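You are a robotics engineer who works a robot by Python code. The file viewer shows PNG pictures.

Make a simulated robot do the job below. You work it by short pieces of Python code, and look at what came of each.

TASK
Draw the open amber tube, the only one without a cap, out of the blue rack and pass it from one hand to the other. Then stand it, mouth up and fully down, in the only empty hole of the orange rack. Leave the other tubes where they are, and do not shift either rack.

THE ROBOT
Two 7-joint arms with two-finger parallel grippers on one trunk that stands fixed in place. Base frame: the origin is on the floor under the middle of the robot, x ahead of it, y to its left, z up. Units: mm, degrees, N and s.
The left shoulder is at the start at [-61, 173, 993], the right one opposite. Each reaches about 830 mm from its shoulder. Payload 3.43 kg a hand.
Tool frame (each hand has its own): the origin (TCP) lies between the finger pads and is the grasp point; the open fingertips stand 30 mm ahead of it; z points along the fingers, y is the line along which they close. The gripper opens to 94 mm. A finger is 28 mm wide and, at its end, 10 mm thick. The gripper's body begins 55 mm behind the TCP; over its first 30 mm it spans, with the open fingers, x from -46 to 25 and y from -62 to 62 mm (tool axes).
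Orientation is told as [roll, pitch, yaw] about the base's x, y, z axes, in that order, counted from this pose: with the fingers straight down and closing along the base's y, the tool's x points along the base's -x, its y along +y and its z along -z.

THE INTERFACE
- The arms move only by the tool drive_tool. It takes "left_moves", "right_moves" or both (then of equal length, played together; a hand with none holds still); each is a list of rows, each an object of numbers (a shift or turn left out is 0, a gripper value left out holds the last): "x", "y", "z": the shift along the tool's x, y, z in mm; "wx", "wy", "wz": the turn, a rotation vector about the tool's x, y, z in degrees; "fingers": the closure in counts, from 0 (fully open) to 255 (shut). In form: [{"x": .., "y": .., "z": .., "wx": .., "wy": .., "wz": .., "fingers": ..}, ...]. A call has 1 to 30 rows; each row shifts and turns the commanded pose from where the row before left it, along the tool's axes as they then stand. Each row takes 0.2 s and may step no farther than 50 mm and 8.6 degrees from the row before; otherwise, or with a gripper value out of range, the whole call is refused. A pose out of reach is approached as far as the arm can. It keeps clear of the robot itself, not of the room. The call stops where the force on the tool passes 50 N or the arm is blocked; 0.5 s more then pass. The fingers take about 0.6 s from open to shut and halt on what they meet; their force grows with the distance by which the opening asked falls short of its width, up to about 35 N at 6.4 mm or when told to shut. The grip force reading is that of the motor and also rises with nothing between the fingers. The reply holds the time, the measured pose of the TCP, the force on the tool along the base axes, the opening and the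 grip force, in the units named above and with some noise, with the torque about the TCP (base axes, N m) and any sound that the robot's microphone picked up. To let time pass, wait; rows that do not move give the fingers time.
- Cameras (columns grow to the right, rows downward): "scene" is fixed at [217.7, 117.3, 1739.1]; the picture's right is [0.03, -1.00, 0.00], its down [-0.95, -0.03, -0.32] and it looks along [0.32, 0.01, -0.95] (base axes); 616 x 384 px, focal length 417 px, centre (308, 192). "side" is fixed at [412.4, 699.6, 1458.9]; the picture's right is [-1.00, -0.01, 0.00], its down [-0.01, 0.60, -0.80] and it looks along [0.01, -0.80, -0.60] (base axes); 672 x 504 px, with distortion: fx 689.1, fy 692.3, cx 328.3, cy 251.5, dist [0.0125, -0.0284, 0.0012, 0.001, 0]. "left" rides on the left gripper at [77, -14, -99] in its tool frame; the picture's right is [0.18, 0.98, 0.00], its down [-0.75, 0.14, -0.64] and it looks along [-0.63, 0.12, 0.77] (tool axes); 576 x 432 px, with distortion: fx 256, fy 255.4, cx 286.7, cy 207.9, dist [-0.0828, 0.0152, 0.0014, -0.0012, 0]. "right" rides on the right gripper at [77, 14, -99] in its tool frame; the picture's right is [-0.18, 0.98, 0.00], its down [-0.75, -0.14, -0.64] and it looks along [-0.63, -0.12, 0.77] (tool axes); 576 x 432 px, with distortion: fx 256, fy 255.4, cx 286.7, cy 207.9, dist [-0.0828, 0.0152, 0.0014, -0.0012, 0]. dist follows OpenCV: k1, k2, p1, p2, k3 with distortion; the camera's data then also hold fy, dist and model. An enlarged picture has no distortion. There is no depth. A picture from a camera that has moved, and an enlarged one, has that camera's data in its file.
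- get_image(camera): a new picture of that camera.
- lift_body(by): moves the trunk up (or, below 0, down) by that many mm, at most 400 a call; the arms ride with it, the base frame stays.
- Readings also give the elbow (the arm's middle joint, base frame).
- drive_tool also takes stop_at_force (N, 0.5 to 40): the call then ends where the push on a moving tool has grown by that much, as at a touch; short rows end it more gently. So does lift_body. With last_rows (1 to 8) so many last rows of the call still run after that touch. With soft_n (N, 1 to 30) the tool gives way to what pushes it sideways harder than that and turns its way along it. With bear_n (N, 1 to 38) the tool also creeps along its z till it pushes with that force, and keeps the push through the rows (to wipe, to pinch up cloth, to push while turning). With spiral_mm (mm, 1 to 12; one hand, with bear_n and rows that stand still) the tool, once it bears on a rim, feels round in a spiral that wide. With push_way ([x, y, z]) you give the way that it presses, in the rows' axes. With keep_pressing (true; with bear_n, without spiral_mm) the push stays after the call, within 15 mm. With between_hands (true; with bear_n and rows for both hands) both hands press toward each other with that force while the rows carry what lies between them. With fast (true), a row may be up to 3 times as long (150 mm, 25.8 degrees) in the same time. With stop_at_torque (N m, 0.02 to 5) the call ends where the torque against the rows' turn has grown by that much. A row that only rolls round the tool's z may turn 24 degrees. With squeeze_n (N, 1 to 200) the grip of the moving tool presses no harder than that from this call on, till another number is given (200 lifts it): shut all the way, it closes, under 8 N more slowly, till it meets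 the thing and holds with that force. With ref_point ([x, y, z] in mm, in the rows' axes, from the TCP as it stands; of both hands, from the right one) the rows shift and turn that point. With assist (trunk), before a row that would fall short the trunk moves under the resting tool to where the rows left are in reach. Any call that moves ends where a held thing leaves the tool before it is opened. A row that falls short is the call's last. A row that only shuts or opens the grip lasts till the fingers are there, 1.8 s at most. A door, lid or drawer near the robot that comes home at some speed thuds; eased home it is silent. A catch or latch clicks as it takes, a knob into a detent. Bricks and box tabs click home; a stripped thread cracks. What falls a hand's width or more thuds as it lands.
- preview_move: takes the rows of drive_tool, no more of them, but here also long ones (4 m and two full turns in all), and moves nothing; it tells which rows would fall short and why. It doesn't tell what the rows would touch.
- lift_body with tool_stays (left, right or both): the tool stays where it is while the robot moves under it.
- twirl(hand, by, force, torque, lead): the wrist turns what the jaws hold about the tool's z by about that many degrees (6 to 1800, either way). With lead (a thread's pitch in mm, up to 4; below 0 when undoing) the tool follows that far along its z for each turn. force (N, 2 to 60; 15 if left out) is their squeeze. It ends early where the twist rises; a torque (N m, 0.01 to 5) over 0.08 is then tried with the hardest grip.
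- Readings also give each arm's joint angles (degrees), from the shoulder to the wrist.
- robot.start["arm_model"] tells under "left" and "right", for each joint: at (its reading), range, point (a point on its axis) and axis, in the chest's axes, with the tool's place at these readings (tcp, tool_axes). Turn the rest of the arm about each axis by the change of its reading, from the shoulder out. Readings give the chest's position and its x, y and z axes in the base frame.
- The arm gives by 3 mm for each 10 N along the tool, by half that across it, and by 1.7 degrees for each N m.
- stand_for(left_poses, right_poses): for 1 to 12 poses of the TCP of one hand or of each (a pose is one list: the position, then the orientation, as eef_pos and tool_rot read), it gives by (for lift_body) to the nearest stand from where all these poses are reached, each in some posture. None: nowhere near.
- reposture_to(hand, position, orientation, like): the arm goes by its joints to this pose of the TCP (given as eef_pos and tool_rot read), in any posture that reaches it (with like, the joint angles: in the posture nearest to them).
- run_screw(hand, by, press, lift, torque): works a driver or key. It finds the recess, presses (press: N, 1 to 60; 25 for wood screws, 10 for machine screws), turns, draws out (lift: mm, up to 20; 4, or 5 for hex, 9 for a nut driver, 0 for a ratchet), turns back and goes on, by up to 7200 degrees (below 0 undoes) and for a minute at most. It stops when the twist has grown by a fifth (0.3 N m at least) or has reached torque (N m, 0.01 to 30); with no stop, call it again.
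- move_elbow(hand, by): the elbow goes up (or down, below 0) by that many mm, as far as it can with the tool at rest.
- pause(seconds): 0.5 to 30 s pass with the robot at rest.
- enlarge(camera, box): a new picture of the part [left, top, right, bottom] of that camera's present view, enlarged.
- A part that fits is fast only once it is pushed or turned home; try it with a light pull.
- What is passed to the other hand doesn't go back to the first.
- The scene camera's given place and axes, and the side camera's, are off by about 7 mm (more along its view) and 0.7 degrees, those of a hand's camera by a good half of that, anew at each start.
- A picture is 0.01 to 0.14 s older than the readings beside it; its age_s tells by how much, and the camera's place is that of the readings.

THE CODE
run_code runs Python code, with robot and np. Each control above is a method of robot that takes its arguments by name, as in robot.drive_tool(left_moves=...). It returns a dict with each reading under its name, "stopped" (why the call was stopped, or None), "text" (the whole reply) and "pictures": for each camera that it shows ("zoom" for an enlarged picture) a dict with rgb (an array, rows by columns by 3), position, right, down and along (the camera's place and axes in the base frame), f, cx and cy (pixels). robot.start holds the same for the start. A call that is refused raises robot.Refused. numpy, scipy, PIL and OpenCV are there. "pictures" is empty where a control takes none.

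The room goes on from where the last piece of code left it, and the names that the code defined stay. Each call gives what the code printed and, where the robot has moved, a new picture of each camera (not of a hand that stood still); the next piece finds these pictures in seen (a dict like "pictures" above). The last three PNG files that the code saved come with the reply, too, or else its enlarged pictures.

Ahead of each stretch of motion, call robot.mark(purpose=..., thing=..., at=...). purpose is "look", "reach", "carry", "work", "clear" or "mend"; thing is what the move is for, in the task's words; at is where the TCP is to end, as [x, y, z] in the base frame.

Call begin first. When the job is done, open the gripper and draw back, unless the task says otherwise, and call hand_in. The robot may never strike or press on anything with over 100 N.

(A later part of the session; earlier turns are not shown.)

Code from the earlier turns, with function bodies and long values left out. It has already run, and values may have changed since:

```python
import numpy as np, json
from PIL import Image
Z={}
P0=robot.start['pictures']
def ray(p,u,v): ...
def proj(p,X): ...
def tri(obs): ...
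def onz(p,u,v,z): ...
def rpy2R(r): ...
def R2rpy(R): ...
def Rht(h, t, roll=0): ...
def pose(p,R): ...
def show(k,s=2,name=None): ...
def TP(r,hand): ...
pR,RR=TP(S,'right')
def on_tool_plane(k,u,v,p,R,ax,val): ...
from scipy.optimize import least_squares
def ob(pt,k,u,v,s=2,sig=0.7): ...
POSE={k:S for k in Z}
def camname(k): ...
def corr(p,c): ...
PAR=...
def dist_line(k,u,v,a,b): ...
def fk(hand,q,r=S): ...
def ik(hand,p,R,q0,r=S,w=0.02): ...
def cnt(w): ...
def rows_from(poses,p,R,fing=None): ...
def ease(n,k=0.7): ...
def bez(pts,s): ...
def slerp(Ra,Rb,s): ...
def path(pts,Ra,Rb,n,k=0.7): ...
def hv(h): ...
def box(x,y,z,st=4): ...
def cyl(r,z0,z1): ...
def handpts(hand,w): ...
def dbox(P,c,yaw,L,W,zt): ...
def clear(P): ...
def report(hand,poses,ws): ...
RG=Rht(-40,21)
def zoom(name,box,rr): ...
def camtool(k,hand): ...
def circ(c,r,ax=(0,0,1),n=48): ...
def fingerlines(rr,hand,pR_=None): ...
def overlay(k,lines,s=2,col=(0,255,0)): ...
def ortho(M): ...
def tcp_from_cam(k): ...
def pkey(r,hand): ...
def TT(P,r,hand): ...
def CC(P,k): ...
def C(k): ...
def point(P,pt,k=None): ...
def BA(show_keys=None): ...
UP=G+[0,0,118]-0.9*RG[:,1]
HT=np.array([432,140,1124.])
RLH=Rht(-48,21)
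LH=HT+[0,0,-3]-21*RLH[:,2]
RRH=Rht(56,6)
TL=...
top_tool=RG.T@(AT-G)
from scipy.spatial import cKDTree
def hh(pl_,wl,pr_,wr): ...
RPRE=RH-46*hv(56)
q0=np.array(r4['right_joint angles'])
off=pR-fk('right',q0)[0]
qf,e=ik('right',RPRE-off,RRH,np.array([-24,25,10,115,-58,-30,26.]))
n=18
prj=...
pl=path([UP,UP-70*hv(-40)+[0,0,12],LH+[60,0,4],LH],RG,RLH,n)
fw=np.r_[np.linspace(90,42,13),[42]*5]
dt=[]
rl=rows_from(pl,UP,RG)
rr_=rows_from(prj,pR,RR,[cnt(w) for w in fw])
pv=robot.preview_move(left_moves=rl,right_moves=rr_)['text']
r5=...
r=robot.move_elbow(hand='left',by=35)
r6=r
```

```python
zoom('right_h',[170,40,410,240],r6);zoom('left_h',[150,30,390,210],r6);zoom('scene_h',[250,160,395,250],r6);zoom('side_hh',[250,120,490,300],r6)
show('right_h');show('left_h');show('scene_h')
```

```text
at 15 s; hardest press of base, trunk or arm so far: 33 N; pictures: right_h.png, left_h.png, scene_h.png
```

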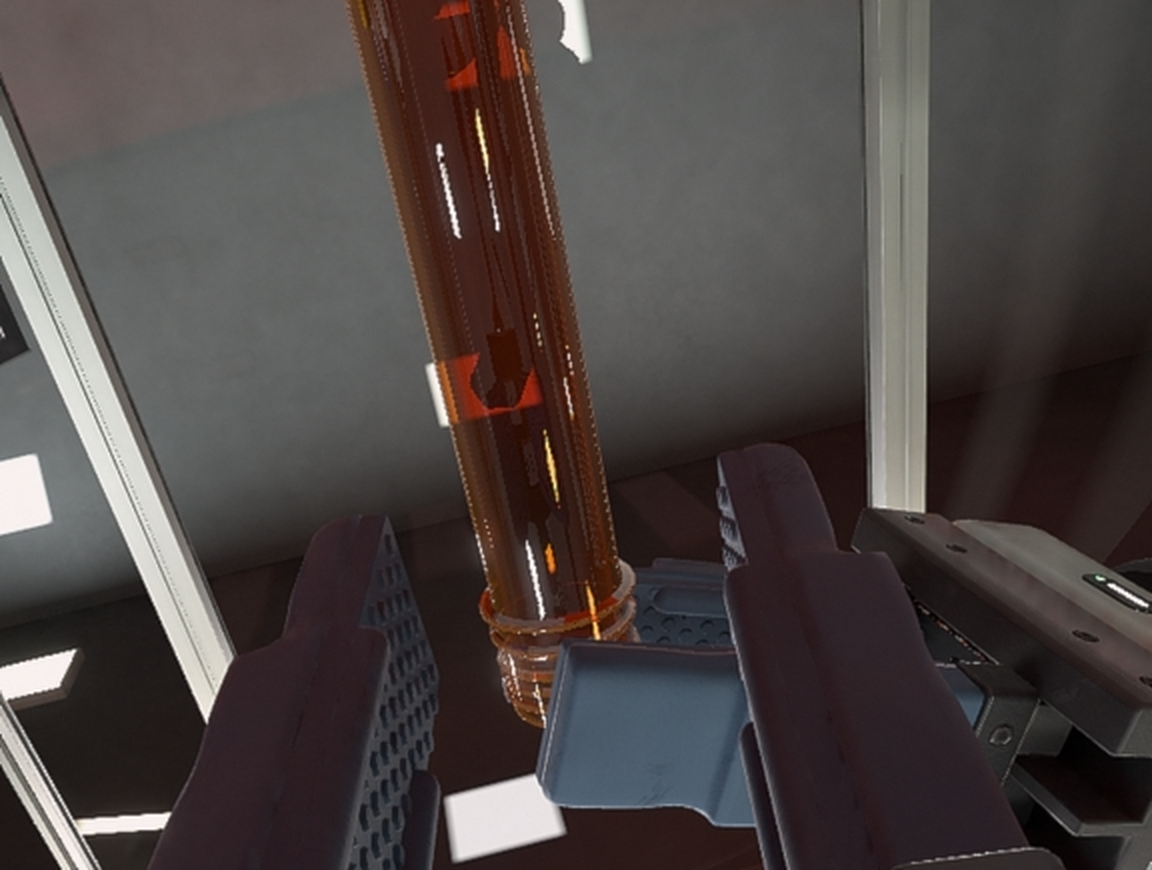

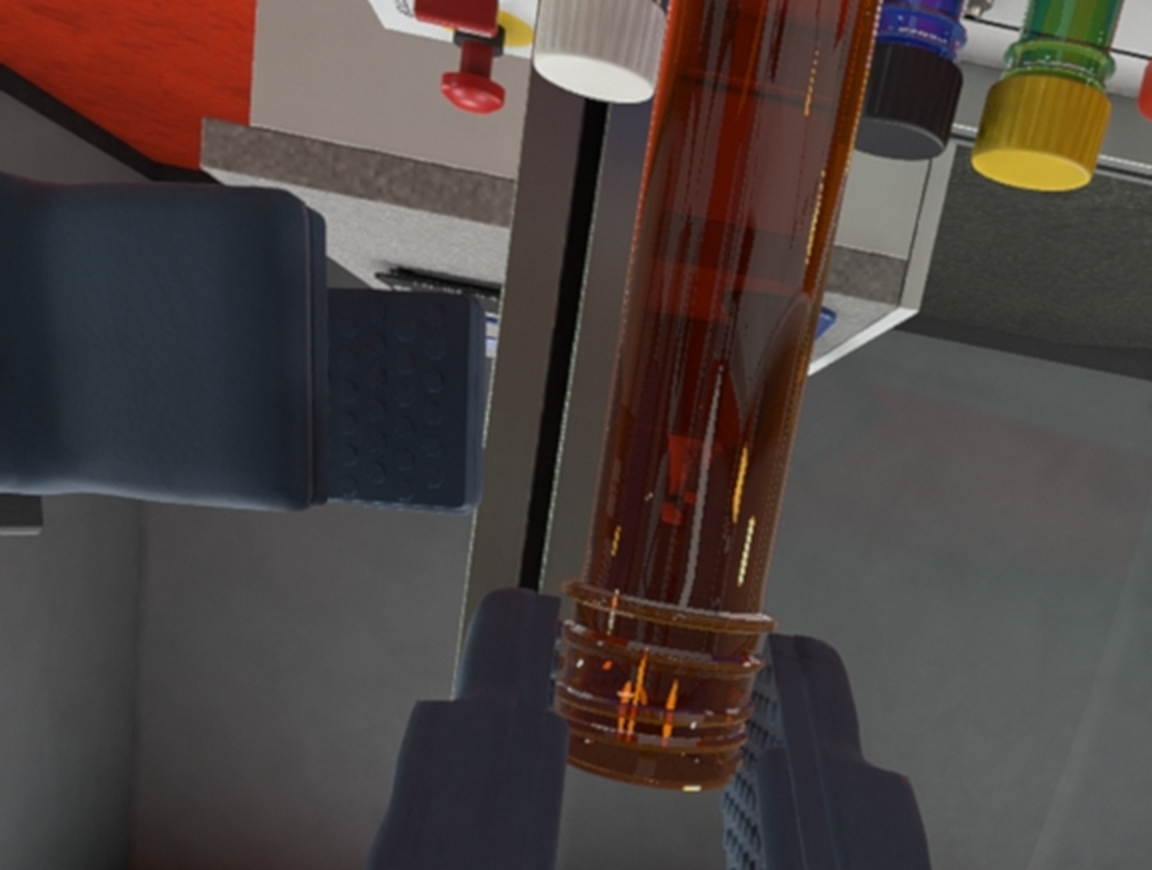

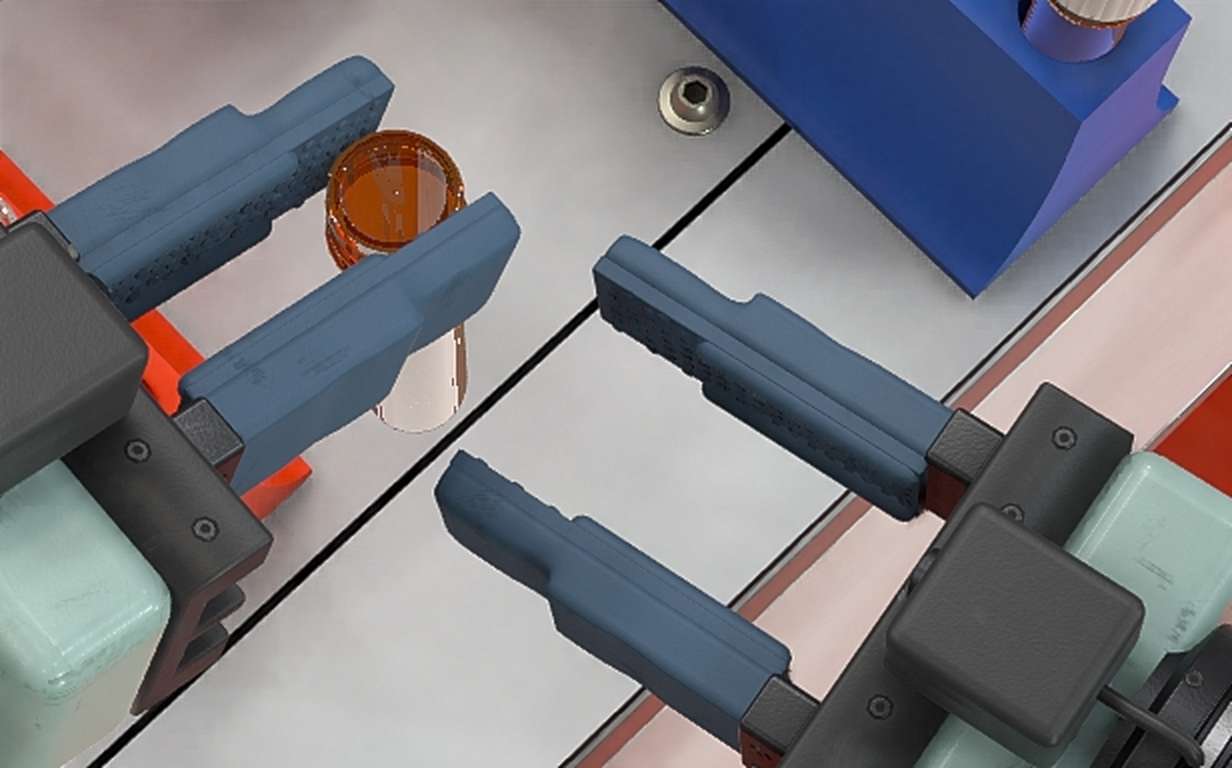

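```python
show('side_hh')
zoom('scene_e2',[0,224,256,384],r6)
a=Image.fromarray(P0['scene']['rgb'][324:384,0:100]).resize((500,300),Image.LANCZOS);b=Image.fromarray(robot.get_image(camera='scene')['pictures']['scene']['rgb'][324:384,0:100]).resize((500,300),Image.LANCZOS)
Image.fromarray(np.hstack([np.array(a),np.array(b)])).save('mon.png')
```

```text
at 15 s; hardest press of base, trunk or arm so far: 33 N; pictures: side_hh.png, mon.png
```

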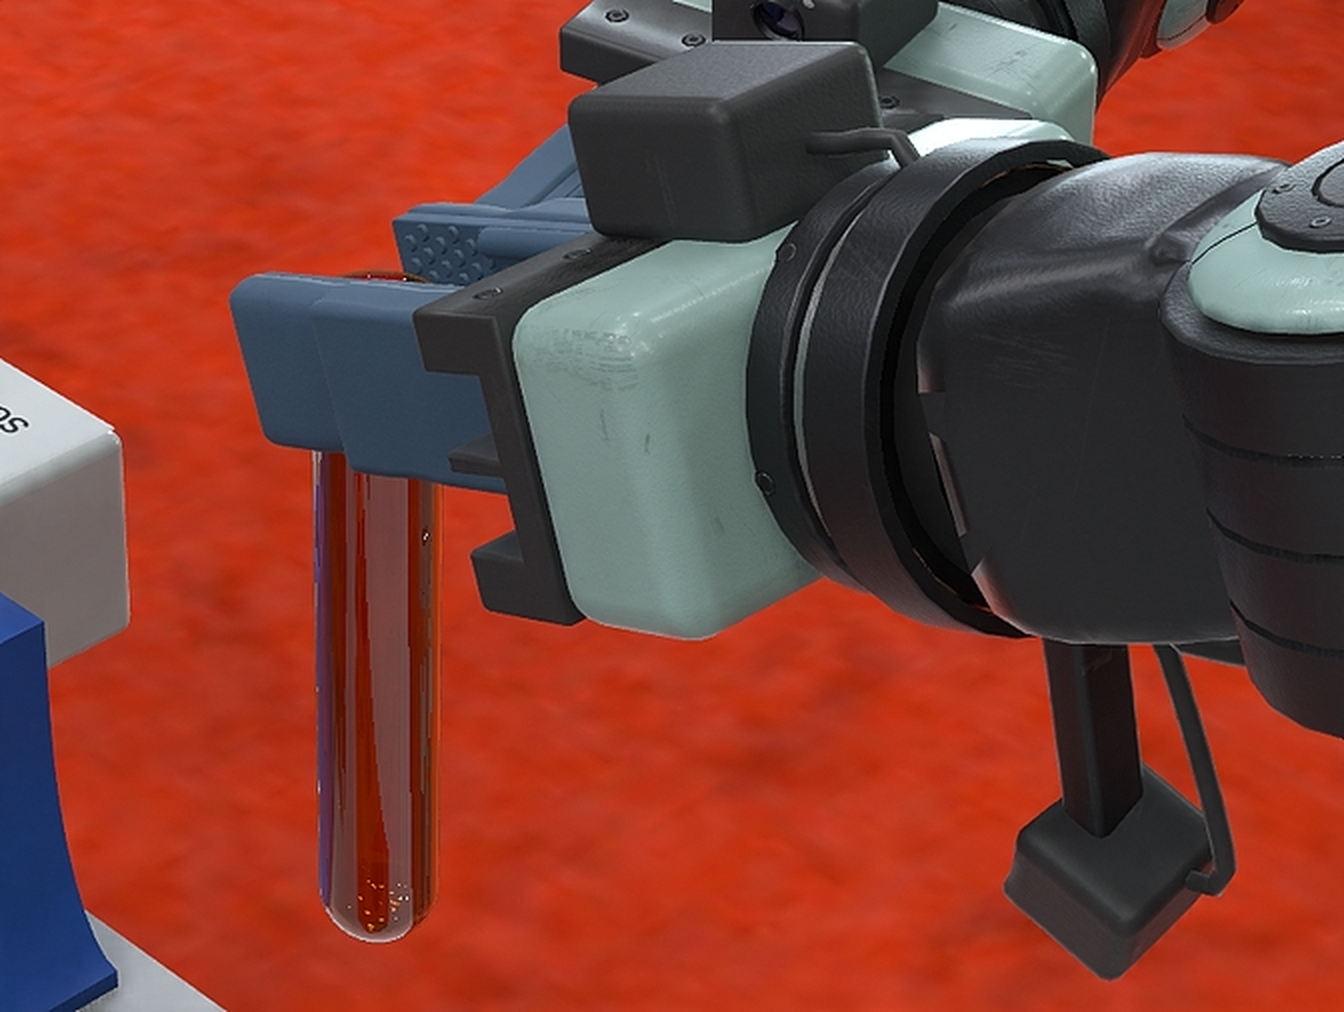

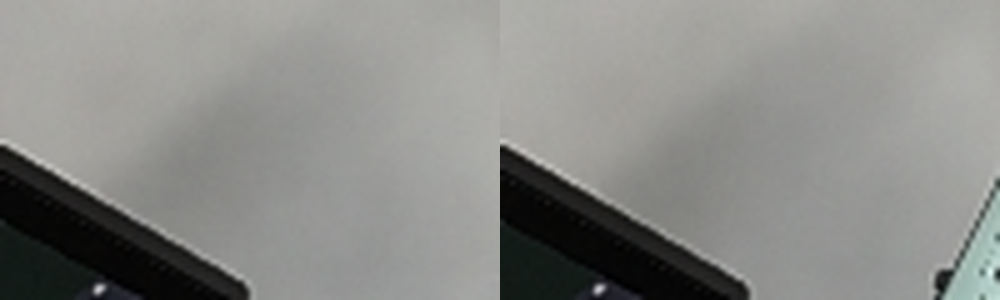

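```python
ob(('right','c',1,-1),'right_h',387,515,2,1);ob(('right','c',-1,-1),'right_h',438,668,2,2);ob(('right','c',1,1),'right_h',717,457,2,1)
ob(('right','c',1,1),'left_h',325,218,2,2);ob(('right','c',-1,1),'left_h',327,502,2,2);ob(('right','c',1,-1),'left_h',481,295,2,2);ob(('right','c',-1,-1),'left_h',473,511,2,2)
ob(('left','c',1,1),'left_h',770,635,2,1.5);ob('yellow','left_h',1031,168,2,1);ob('white','left_h',594,78,2,1.5);ob('black','left_h',896,138,2,2.5)
ob(('left','c',-1,1),'scene_h',394,88,2,1);ob(('left','c',-1,-1),'scene_h',492,192,2,1);ob(('left','s',-1,-1),'scene_h',137,450);ob(('left','s',-1,-2),'scene_h',205,529)
ob(('right','c',-1,-1),'scene_h',593,269,2,1);ob(('right','c',-1,1),'scene_h',459,450,2,1);ob(('right','s',-1,-2),'scene_h',1064,438);ob(('right','s',-1,1),'scene_h',879,707)
ob(('left','c',-1,-1),'side_hh',393,221,2,1);ob(('left','s',-1,2),'side_hh',487,293);ob(('left','s',-1,1),'side_hh',579,254)
ob(('right','s',-1,-2),'side_hh',617,15);ob(('right','s',-1,-1),'side_hh',694,40);ob(('right','s',-1,1),'side_hh',888,102)
BA()
def fit_axis(sil,pts,top0,rad=11.3):
    # sil: (picture,u,v) on the body's outline; pts: (picture,u,v,depth) on the axis
    rs=[ray(C(k),u/2,v/2) for k,u,v in sil];rp=[(ray(C(k),u/2,v/2),d) for k,u,v,d in pts]
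    def f(x):
        t=x[:3];w=np.array([x[3],x[4],-1]);w/=np.linalg.norm(w);r=[]
        for o,d in rs:
            n=np.cross(d,w);n/=np.linalg.norm(n);r.append(abs((o-t)@n)-x[5])
        for (o,d),dep in rp:
            v=t+dep*w-o;r+=list(v-d*(v@d))
        return np.array(r+[x[5]-rad])
    s=least_squares(f,np.r_[top0,0,0,rad]);x=s.x;w=np.array([x[3],x[4],-1]);w/=np.linalg.norm(w)
    with np.printoptions(precision=2): print('top',x[:3],'lean deg',np.degrees(x[3:5]),'r',x[5],'res',s.fun)
    return x[:3],w
top,w=fit_axis([('right_h',346,5),('right_h',418,300),('right_h',486,570),('right_h',526,5),('right_h',573,300),('right_h',617,540),('left_h',657,100),('left_h',585,570),('left_h',838,220),('left_h',764,600),
 ('side_hh',312,470),('side_hh',319,870),('side_hh',443,500),('side_hh',439,870),('scene_h',468,380)],
 [('scene_h',396,191,0),('right_h',557,594,21),('left_h',668,607,21),('side_hh',379,884,126)],HT)
pr6,Rr6=TT(PAR,r6,'right');pl6,Rl6=TT(PAR,r6,'left')
with np.printoptions(precision=3):
    print(pr6,Rr6,'top in right',Rr6.T@(top-pr6),Rr6.T@w,'in left',Rl6.T@(top-pl6),Rl6.T@w)
L=fingerlines(r6,'left',(pl6,Rl6))+fingerlines(r6,'right',(pr6,Rr6))+[circ(top,12,w),circ(top+21*w,13.8,w),circ(top+126*w,11.3,w)]
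for k in['left_h','right_h']: overlay(k,L)
```

```text
rms 0.7198580893506462
  out ('tube4', 'left_o', 243.5, 316.5, 1) [-1.28  3.03]
  out (('left', 'm', 0, 1), 'side_g', 294.5, 483.5, 1.5) [ 0.21 -2.76]
  out (('left', 'c', 1, -1), 'left_p', 234.0, 325.0, 1.5) [2.49 1.43]
  out (('right', 'c', 1, -1), 'left_h', 240.5, 147.5, 2) [-2.56  0.36]
scene [ 5.34 -1.41 -2.25 -0.49 -0.15  0.59] +- [1.17 0.97 1.73 0.07 0.08 0.1 ]
side [-2.67  1.56 -3.89 -0.01  0.09 -0.46] +- [1.35 0.95 1.8  0.06 0.1  0.08]
left [ 1.1  -0.8  -8.44  0.25 -0.08  0.08] +- [0.24 0.4  0.49 0.12 0.09 0.07]
right [-1.27 -0.84  4.62 -0.06  0.24  0.13] +- [0.56 0.57 0.53 0.19 0.2  0.13]
O [491.08 264.52  44.91] +- [0.67 0.72 0.12]
B [597.22  37.15  44.92] +- [0.71 0.67 0.12]
dim [949.05 851.61  96.82  19.29  39.06  37.74   4.23] +- [0.71 0.96 0.24 0.08 0.16 0.12 0.45]
fin [13.56  0.87 29.95] +- [0.08 0.1  0.41]
amber [651.86  91.46 996.46] +- [0.78 0.71 0.68]
yellow [621.63  61.5  999.6 ] +- [0.73 0.69 0.68]
hd [1.32] +- [0.17]
scr [ 24.59  21.46  39.19 -63.84] +- [0.25 0.11 0.13 0.47]
d_left_298_208_1149 [ 1.22 -0.61 -0.12 -0.03  0.04 -0.05] +- [0.72 0.67 0.62 0.1  0.14 0.13]
d_right_353_-86_1118 [ 0.88 -0.26 -0.21  0.14 -0.03 -0.01] +- [0.72 0.76 0.66 0.18 0.19 0.16]
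d_left_628_114_1033 [-0.57 -0.84  0.78  0.04 -0.37  0.07] +- [0.73 0.66 0.58 0.12 0.15 0.13]
d_right_392_86_1089 [-0.33  1.66 -0.86  0.02 -0.05  0.07] +- [0.55 0.7  0.56 0.18 0.2  0.15]
d_left_421_153_1129 [-1.52  0.51  0.36  0.15  0.04  0.03] +- [0.55 0.6  0.52 0.13 0.13 0.14]
top [ 432.94  138.07 1125.69] lean deg [ 0.09 -0.16] r 11.390538606376689 res [-0.05  0.01 -0.26  0.2  -0.14  0.47 -0.11 -0.18 -0.23  0.14  0.27 -0.06 -0.16 -0.12  0.32 -0.06  0.37 -0.01 -0.02  0.03 -0.01  0.14  0.12 -0.18 -0.03 -0.16
  0.2   0.09]
[ 391.97    87.563 1088.137] [[-0.056 -0.827  0.56 ]
 [-0.089  0.562  0.822]
 [-0.994 -0.004 -0.105]] top in right [-44.153  -5.614  60.484] [0.995 0.001 0.104] in left [-3.689 -0.058 20.575] [0.934 0.005 0.358]
at 15 s; hardest press of base, trunk or arm so far: 33 N; pictures: left_h.png, right_h.png
```

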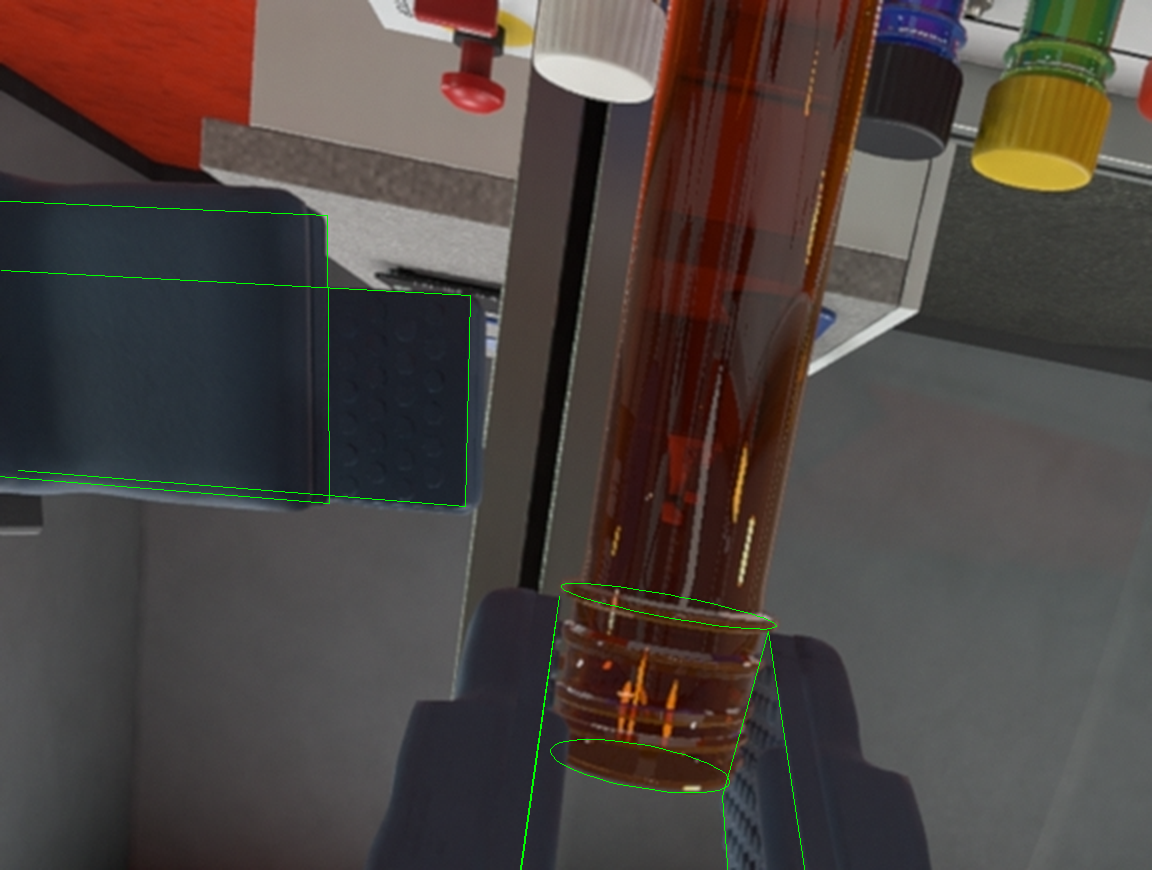

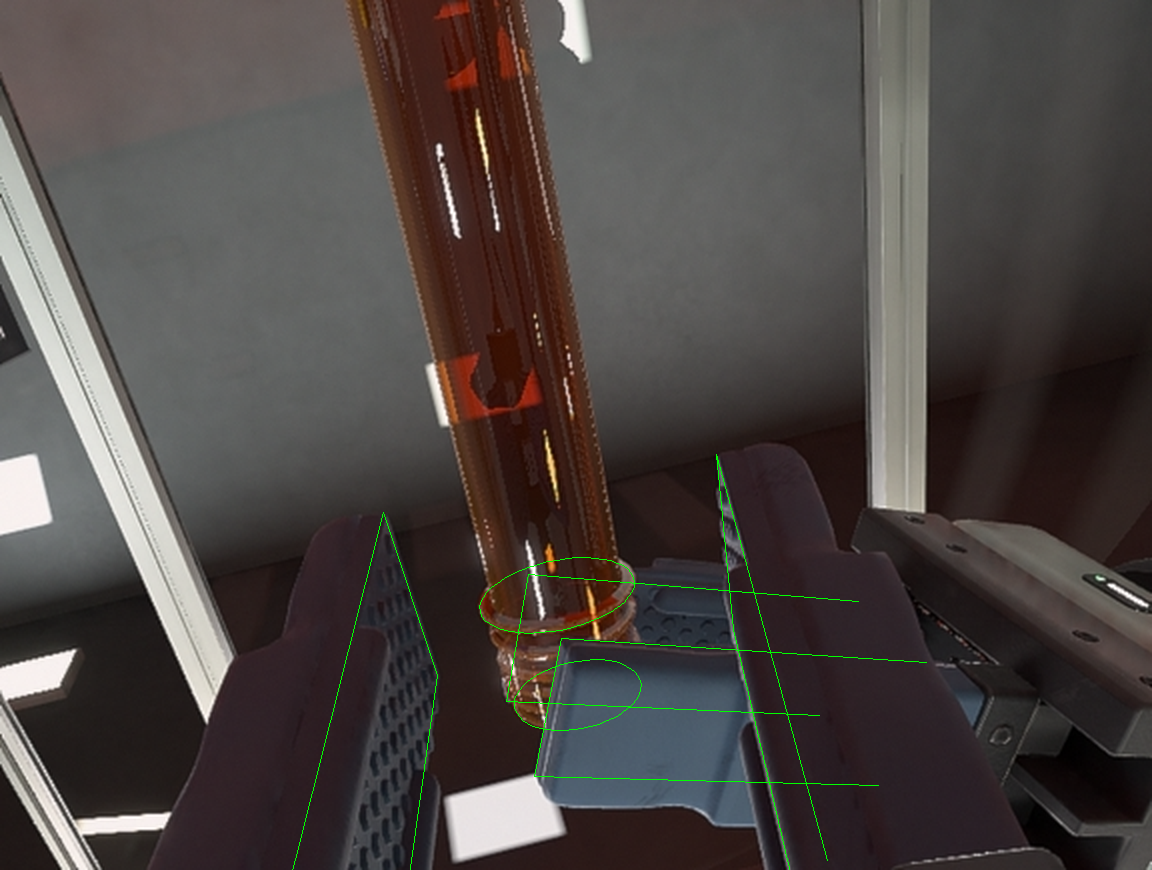

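```python
RH=top+38.0*w-19*Rr6[:,2]
print(RH,hh((pl6,Rl6),25.6,(RH,Rr6),22),hh((pl6,Rl6),25.6,(RH,Rr6),34))
pp=path([pr6,RH-22*hv(56),RH],Rr6,Rr6,7)
robot.mark(purpose='reach',thing='open amber tube, held by the left hand',at=[float(v) for v in RH])
r=robot.drive_tool(right_moves=rows_from(pp,pr6,Rr6,[None,None,None,cnt(37),cnt(32),None,None]));r7=r;print(r['text'])
zoom('right_i',[170,40,410,240],r7);zoom('left_i',[150,30,390,210],r7);zoom('scene_i',[250,160,395,250],r7)
show('right_i');show('left_i');show('scene_i')
```

```text
[ 422.4  122.3 1089.7] {('fing', 'fing'): 4.7, ('fing', 'body'): 46.8, ('body', 'fing'): 62.2, ('body', 'body'): 49.1} {('fing', 'fing'): 7.1, ('fing', 'body'): 46.8, ('body', 'fing'): 56.9, ('body', 'body'): 49.1}
t: 18.0
left_eef_pos: [420.5, 153.0, 1129.1]
left_tool_rot: [-1.1, -69.3, -47.1]
left_wrist_force: [0.2, -0.7, -0.2]
left_torque: [-0.01, 0.01, 0.05]
left_width: 25.6
left_grasp_force: 16.8
left_joint angles: [112.0, 7.5, 113.3, 106.6, 53.0, 37.4, -96.0]
left_elbow: [0.8, 321.0, 1274.6]
right_eef_pos: [426.1, 120.3, 1090.8]
right_tool_rot: [-1.3, -83.9, 57.1]
right_wrist_force: [-0.4, 0.0, 0.1]
right_torque: [0.04, 0.01, 0.01]
right_width: 32.1
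right_grasp_force: 0.5
right_joint angles: [-24.4, 20.5, 2.8, 110.9, -51.5, -32.3, 18.2]
right_elbow: [111.7, -216.2, 1264.8]
right joints allow a turn about the tool's z of: [350.0, -300.0]
trunk travel left (down, up): [-271.0, 65.0]
chest position: [-90.0, -0.2, 999.2]
chest axes: [[0.9886, 0.0, -0.1505], [0.0, 1.0, 0.0001], [0.1505, -0.0001, 0.9886]]
hardest press of base, trunk or arm so far: 33 N
at 18 s; hardest press of base, trunk or arm so far: 33 N; pictures: scene, right, side, right_i.png, left_i.png, scene_i.png
```

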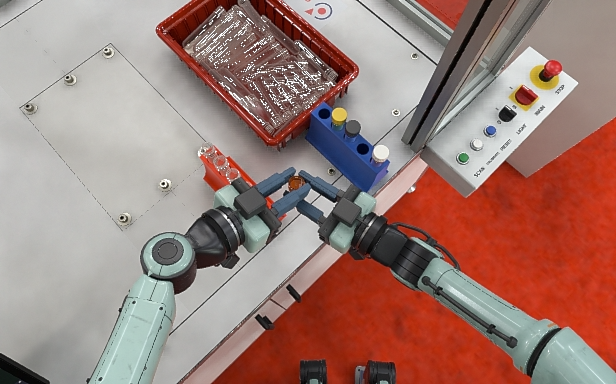

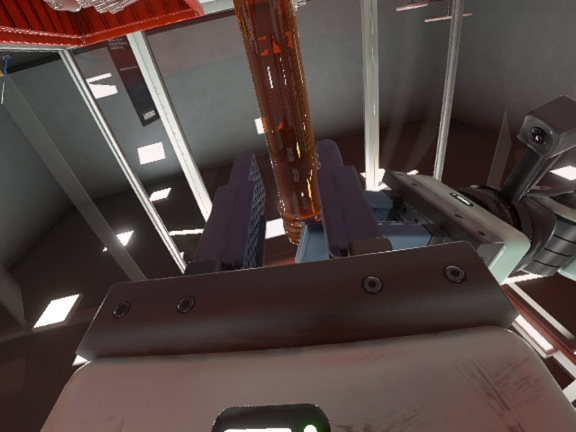

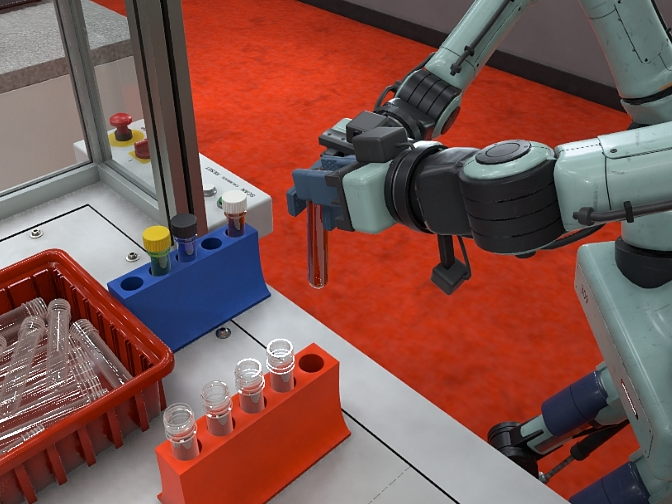

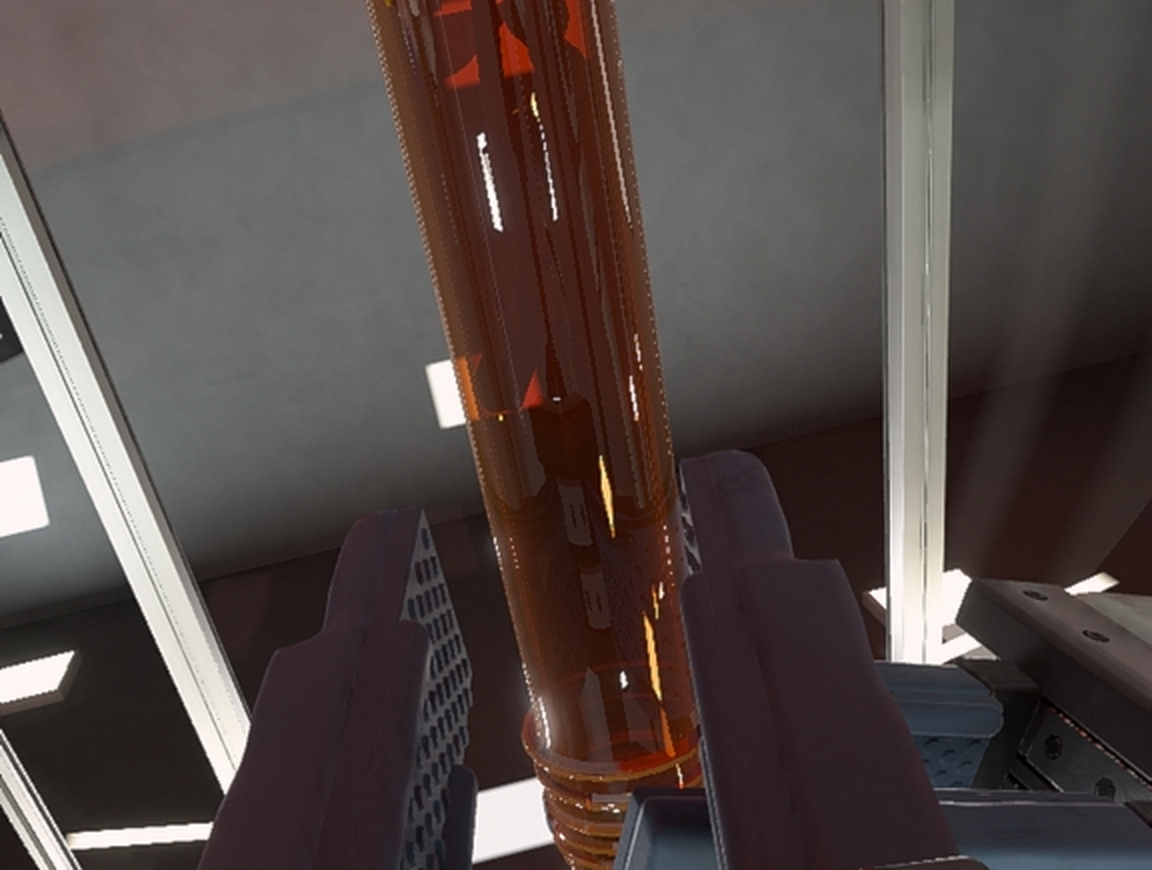

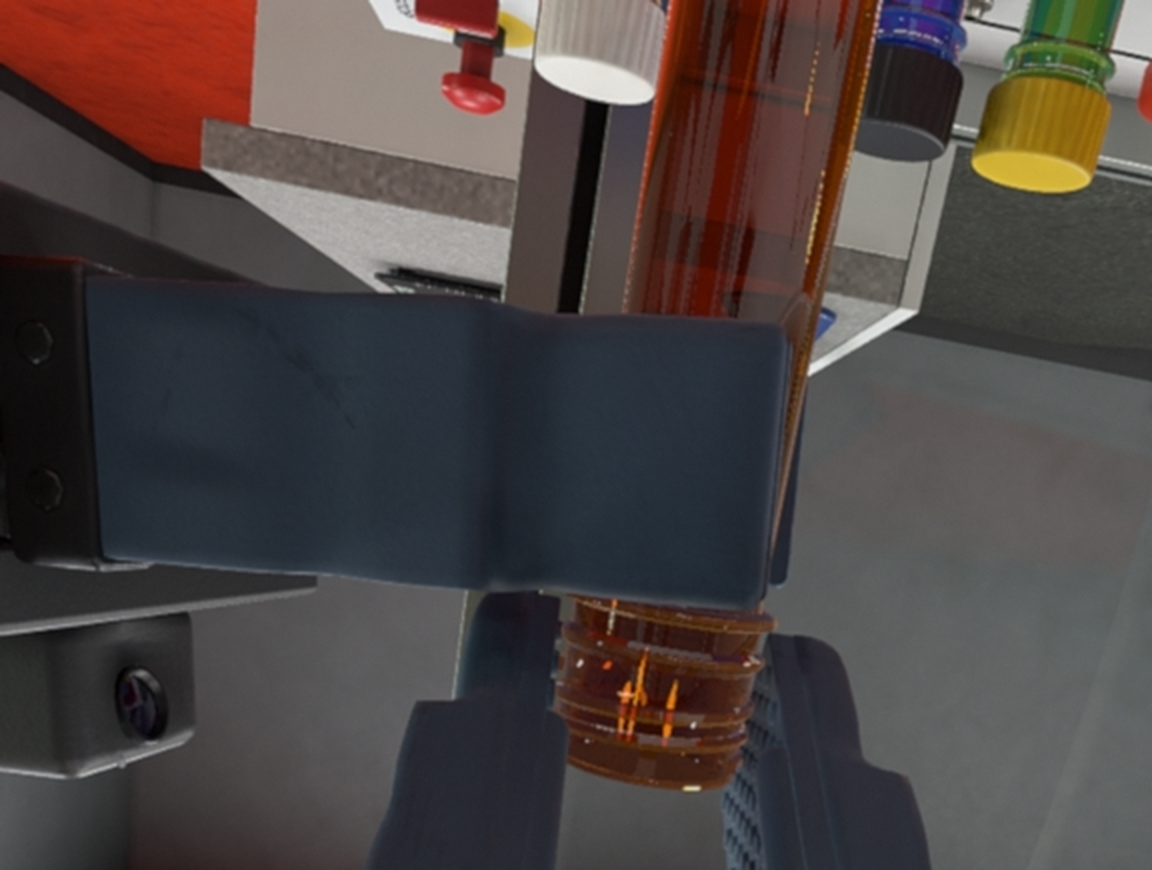

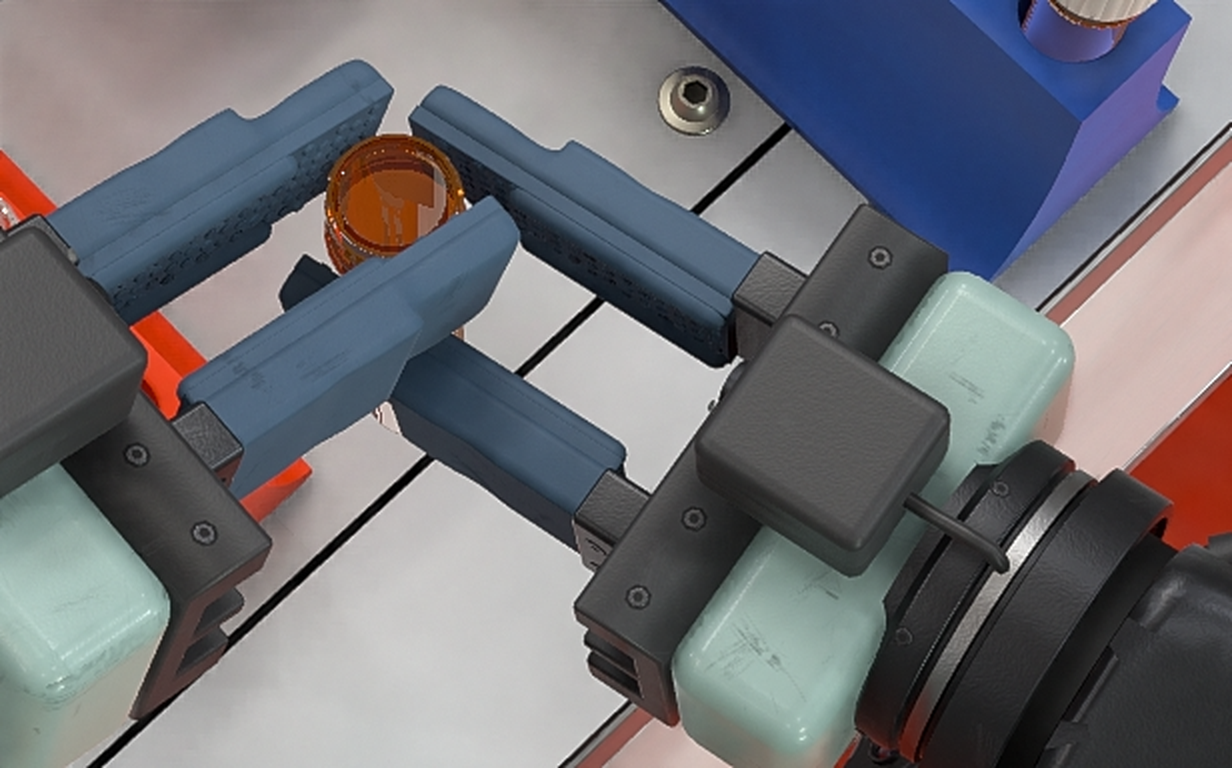

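```python
ob(('right','c',1,-1),'right_i',423,507,2,1);ob(('right','c',1,1),'right_i',679,463,2,1)
ob(('right','c',-1,-1),'left_i',781,581,2,3);ob('yellow','left_i',1032,169,2,1);ob('white','left_i',595,79,2,1.5)
ob(('left','c',-1,1),'scene_i',393,92,2,1);ob(('left','c',-1,-1),'scene_i',491,196,2,1);ob(('left','s',-1,-1),'scene_i',136,454);ob(('left','s',-1,-2),'scene_i',204,533)
ob(('right','c',-1,-1),'scene_i',408,118,2,1);ob(('right','c',-1,1),'scene_i',304,254,2,1);ob(('right','s',-1,-2),'scene_i',880,257);ob(('right','s',-1,1),'scene_i',693,518);ob(('right','s',-1,2),'scene_i',638,596)
ob('ring7','right_i',617,727,2,2);ob('ring7','left_i',668,607,2,1)
BA()
top7,w7=fit_axis([('right_i',368,5),('right_i',437,300),('right_i',528,680),('right_i',615,5),('right_i',653,300),('right_i',674,440),('left_i',657,100),('left_i',623,310),('left_i',838,220),('left_i',764,600)],
 [('scene_i',395,195,0),('right_i',617,727,21),('left_i',668,607,21)],HT)
pr7,Rr7=TT(PAR,r7,'right');pl7,Rl7=TT(PAR,r7,'left')
with np.printoptions(precision=3):
    print(pr7,'grip point in right',Rr7.T@(top7+38*w7-pr7),Rr7.T@w7,'in left',Rl7.T@(top7-pl7))
```

```text
rms 0.692255592478837
  out ('tube4', 'left_o', 243.5, 316.5, 1) [-1.3   3.05]
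  out (('left', 'm', 0, 1), 'side_g', 294.5, 483.5, 1.5) [ 0.29 -2.75]
  out (('left', 'c', 1, -1), 'left_p', 234.0, 325.0, 1.5) [2.53 1.45]
  out (('right', 'c', 1, -1), 'left_h', 240.5, 147.5, 2) [-2.61  0.34]
scene [ 5.53 -1.89 -2.17 -0.5  -0.15  0.6 ] +- [1.03 0.9  1.67 0.06 0.08 0.09]
side [-3.09  1.31 -3.67 -0.    0.09 -0.46] +- [1.23 0.92 1.72 0.06 0.09 0.07]
left [ 1.11 -0.82 -8.43  0.22 -0.09  0.09] +- [0.24 0.37 0.46 0.11 0.09 0.07]
right [-1.39 -0.79  4.59 -0.05  0.28  0.13] +- [0.54 0.55 0.52 0.19 0.2  0.12]
O [491.4  264.32  44.91] +- [0.59 0.64 0.11]
B [597.47  37.01  44.92] +- [0.64 0.6  0.12]
dim [949.35 851.96  96.79  19.28  39.05  37.72   4.22] +- [0.67 0.93 0.24 0.08 0.16 0.11 0.45]
fin [13.55  0.84 29.84] +- [0.07 0.09 0.38]
amber [652.11  91.3  996.74] +- [0.71 0.62 0.64]
yellow [621.9   61.34 999.87] +- [0.67 0.6  0.64]
hd [1.32] +- [0.17]
scr [ 24.62  21.45  39.15 -63.86] +- [0.24 0.1  0.12 0.43]
d_left_298_208_1149 [ 1.58 -0.78 -0.01 -0.03  0.06 -0.04] +- [0.68 0.62 0.6  0.1  0.13 0.13]
d_right_353_-86_1118 [ 1.18 -0.33 -0.1   0.13 -0.04 -0.04] +- [0.7  0.74 0.65 0.18 0.19 0.15]
d_left_628_114_1033 [-0.24 -1.06  0.99  0.02 -0.39  0.07] +- [0.65 0.58 0.55 0.12 0.15 0.12]
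d_right_392_86_1089 [ 0.05  1.56 -0.64  0.02 -0.06  0.06] +- [0.47 0.57 0.52 0.18 0.2  0.15]
d_left_421_153_1129 [-1.15  0.29  0.52  0.13  0.06  0.04] +- [0.46 0.51 0.49 0.13 0.13 0.13]
d_right_426_120_1091 [-0.27  0.24 -0.97 -0.02  0.02 -0.09] +- [0.49 0.57 0.69 0.23 0.23 0.15]
d_left_420_153_1129 [-1.3   0.41  0.14  0.1  -0.01  0.06] +- [0.51 0.51 0.66 0.19 0.16 0.15]
top [ 432.64  137.88 1125.8 ] lean deg [-0.07  0.32] r 11.388486926787294 res [ 0.17  0.05 -0.43 -0.11  0.05  0.49 -0.16 -0.05 -0.25  0.32  0.02  0.18  0.01 -0.3   0.4  -0.2  -0.04 -0.01  0.19  0.09]
[ 425.827  120.537 1089.831] grip point in right [ 0.058  4.297 18.426] [0.994 0.006 0.111] in left [-4.059 -0.359 20.426]
at 18 s; hardest press of base, trunk or arm so far: 33 N; pictures: none, as the robot has not moved
```

```python
r=robot.drive_tool(right_moves=[{'x':0.3,'y':2.6},{'x':0.2,'y':1.5},{},{'fingers':255}],squeeze_n=16);r8=r;print(r['text'])
zoom('right_j',[170,40,410,240],r8);zoom('left_j',[150,30,390,210],r8);zoom('scene_j',[250,160,395,250],r8)
show('right_j');show('left_j');show('scene_j')
```

```text
t: 19.7
left_eef_pos: [420.9, 152.4, 1129.3]
left_tool_rot: [-0.9, -69.4, -46.9]
left_wrist_force: [2.8, -1.5, -0.4]
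left_mean force: [1.46, -0.76, -0.19]
left_torque: [-0.07, -0.08, 0.05]
left_width: 25.6
left_grasp_force: 17.8
left_joint angles: [111.8, 7.5, 113.3, 106.7, 53.4, 37.2, -96.3]
left_elbow: [0.8, 321.0, 1274.6]
right_eef_pos: [422.5, 121.5, 1088.9]
right_tool_rot: [-2.6, -84.0, 58.7]
right_wrist_force: [-3.3, 1.6, -0.2]
right_mean force: [-1.24, 0.76, 0.12]
right_torque: [-0.02, -0.02, 0.03]
right_width: 22.6
right_grasp_force: 13.5
right_joint angles: [-24.6, 20.3, 2.8, 111.5, -51.1, -32.6, 17.5]
right_elbow: [111.2, -213.0, 1266.7]
right joints allow a turn about the tool's z of: [350.0, -300.0]
trunk travel left (down, up): [-271.0, 65.0]
chest position: [-90.0, -0.1, 999.2]
chest axes: [[0.9886, 0.0, -0.1504], [0.0, 1.0, 0.0], [0.1504, 0.0, 0.9886]]
hardest press of base, trunk or arm so far: 33 N
at 20 s; hardest press of base, trunk or arm so far: 33 N; pictures: scene, right, side, right_j.png, left_j.png, scene_j.png
```

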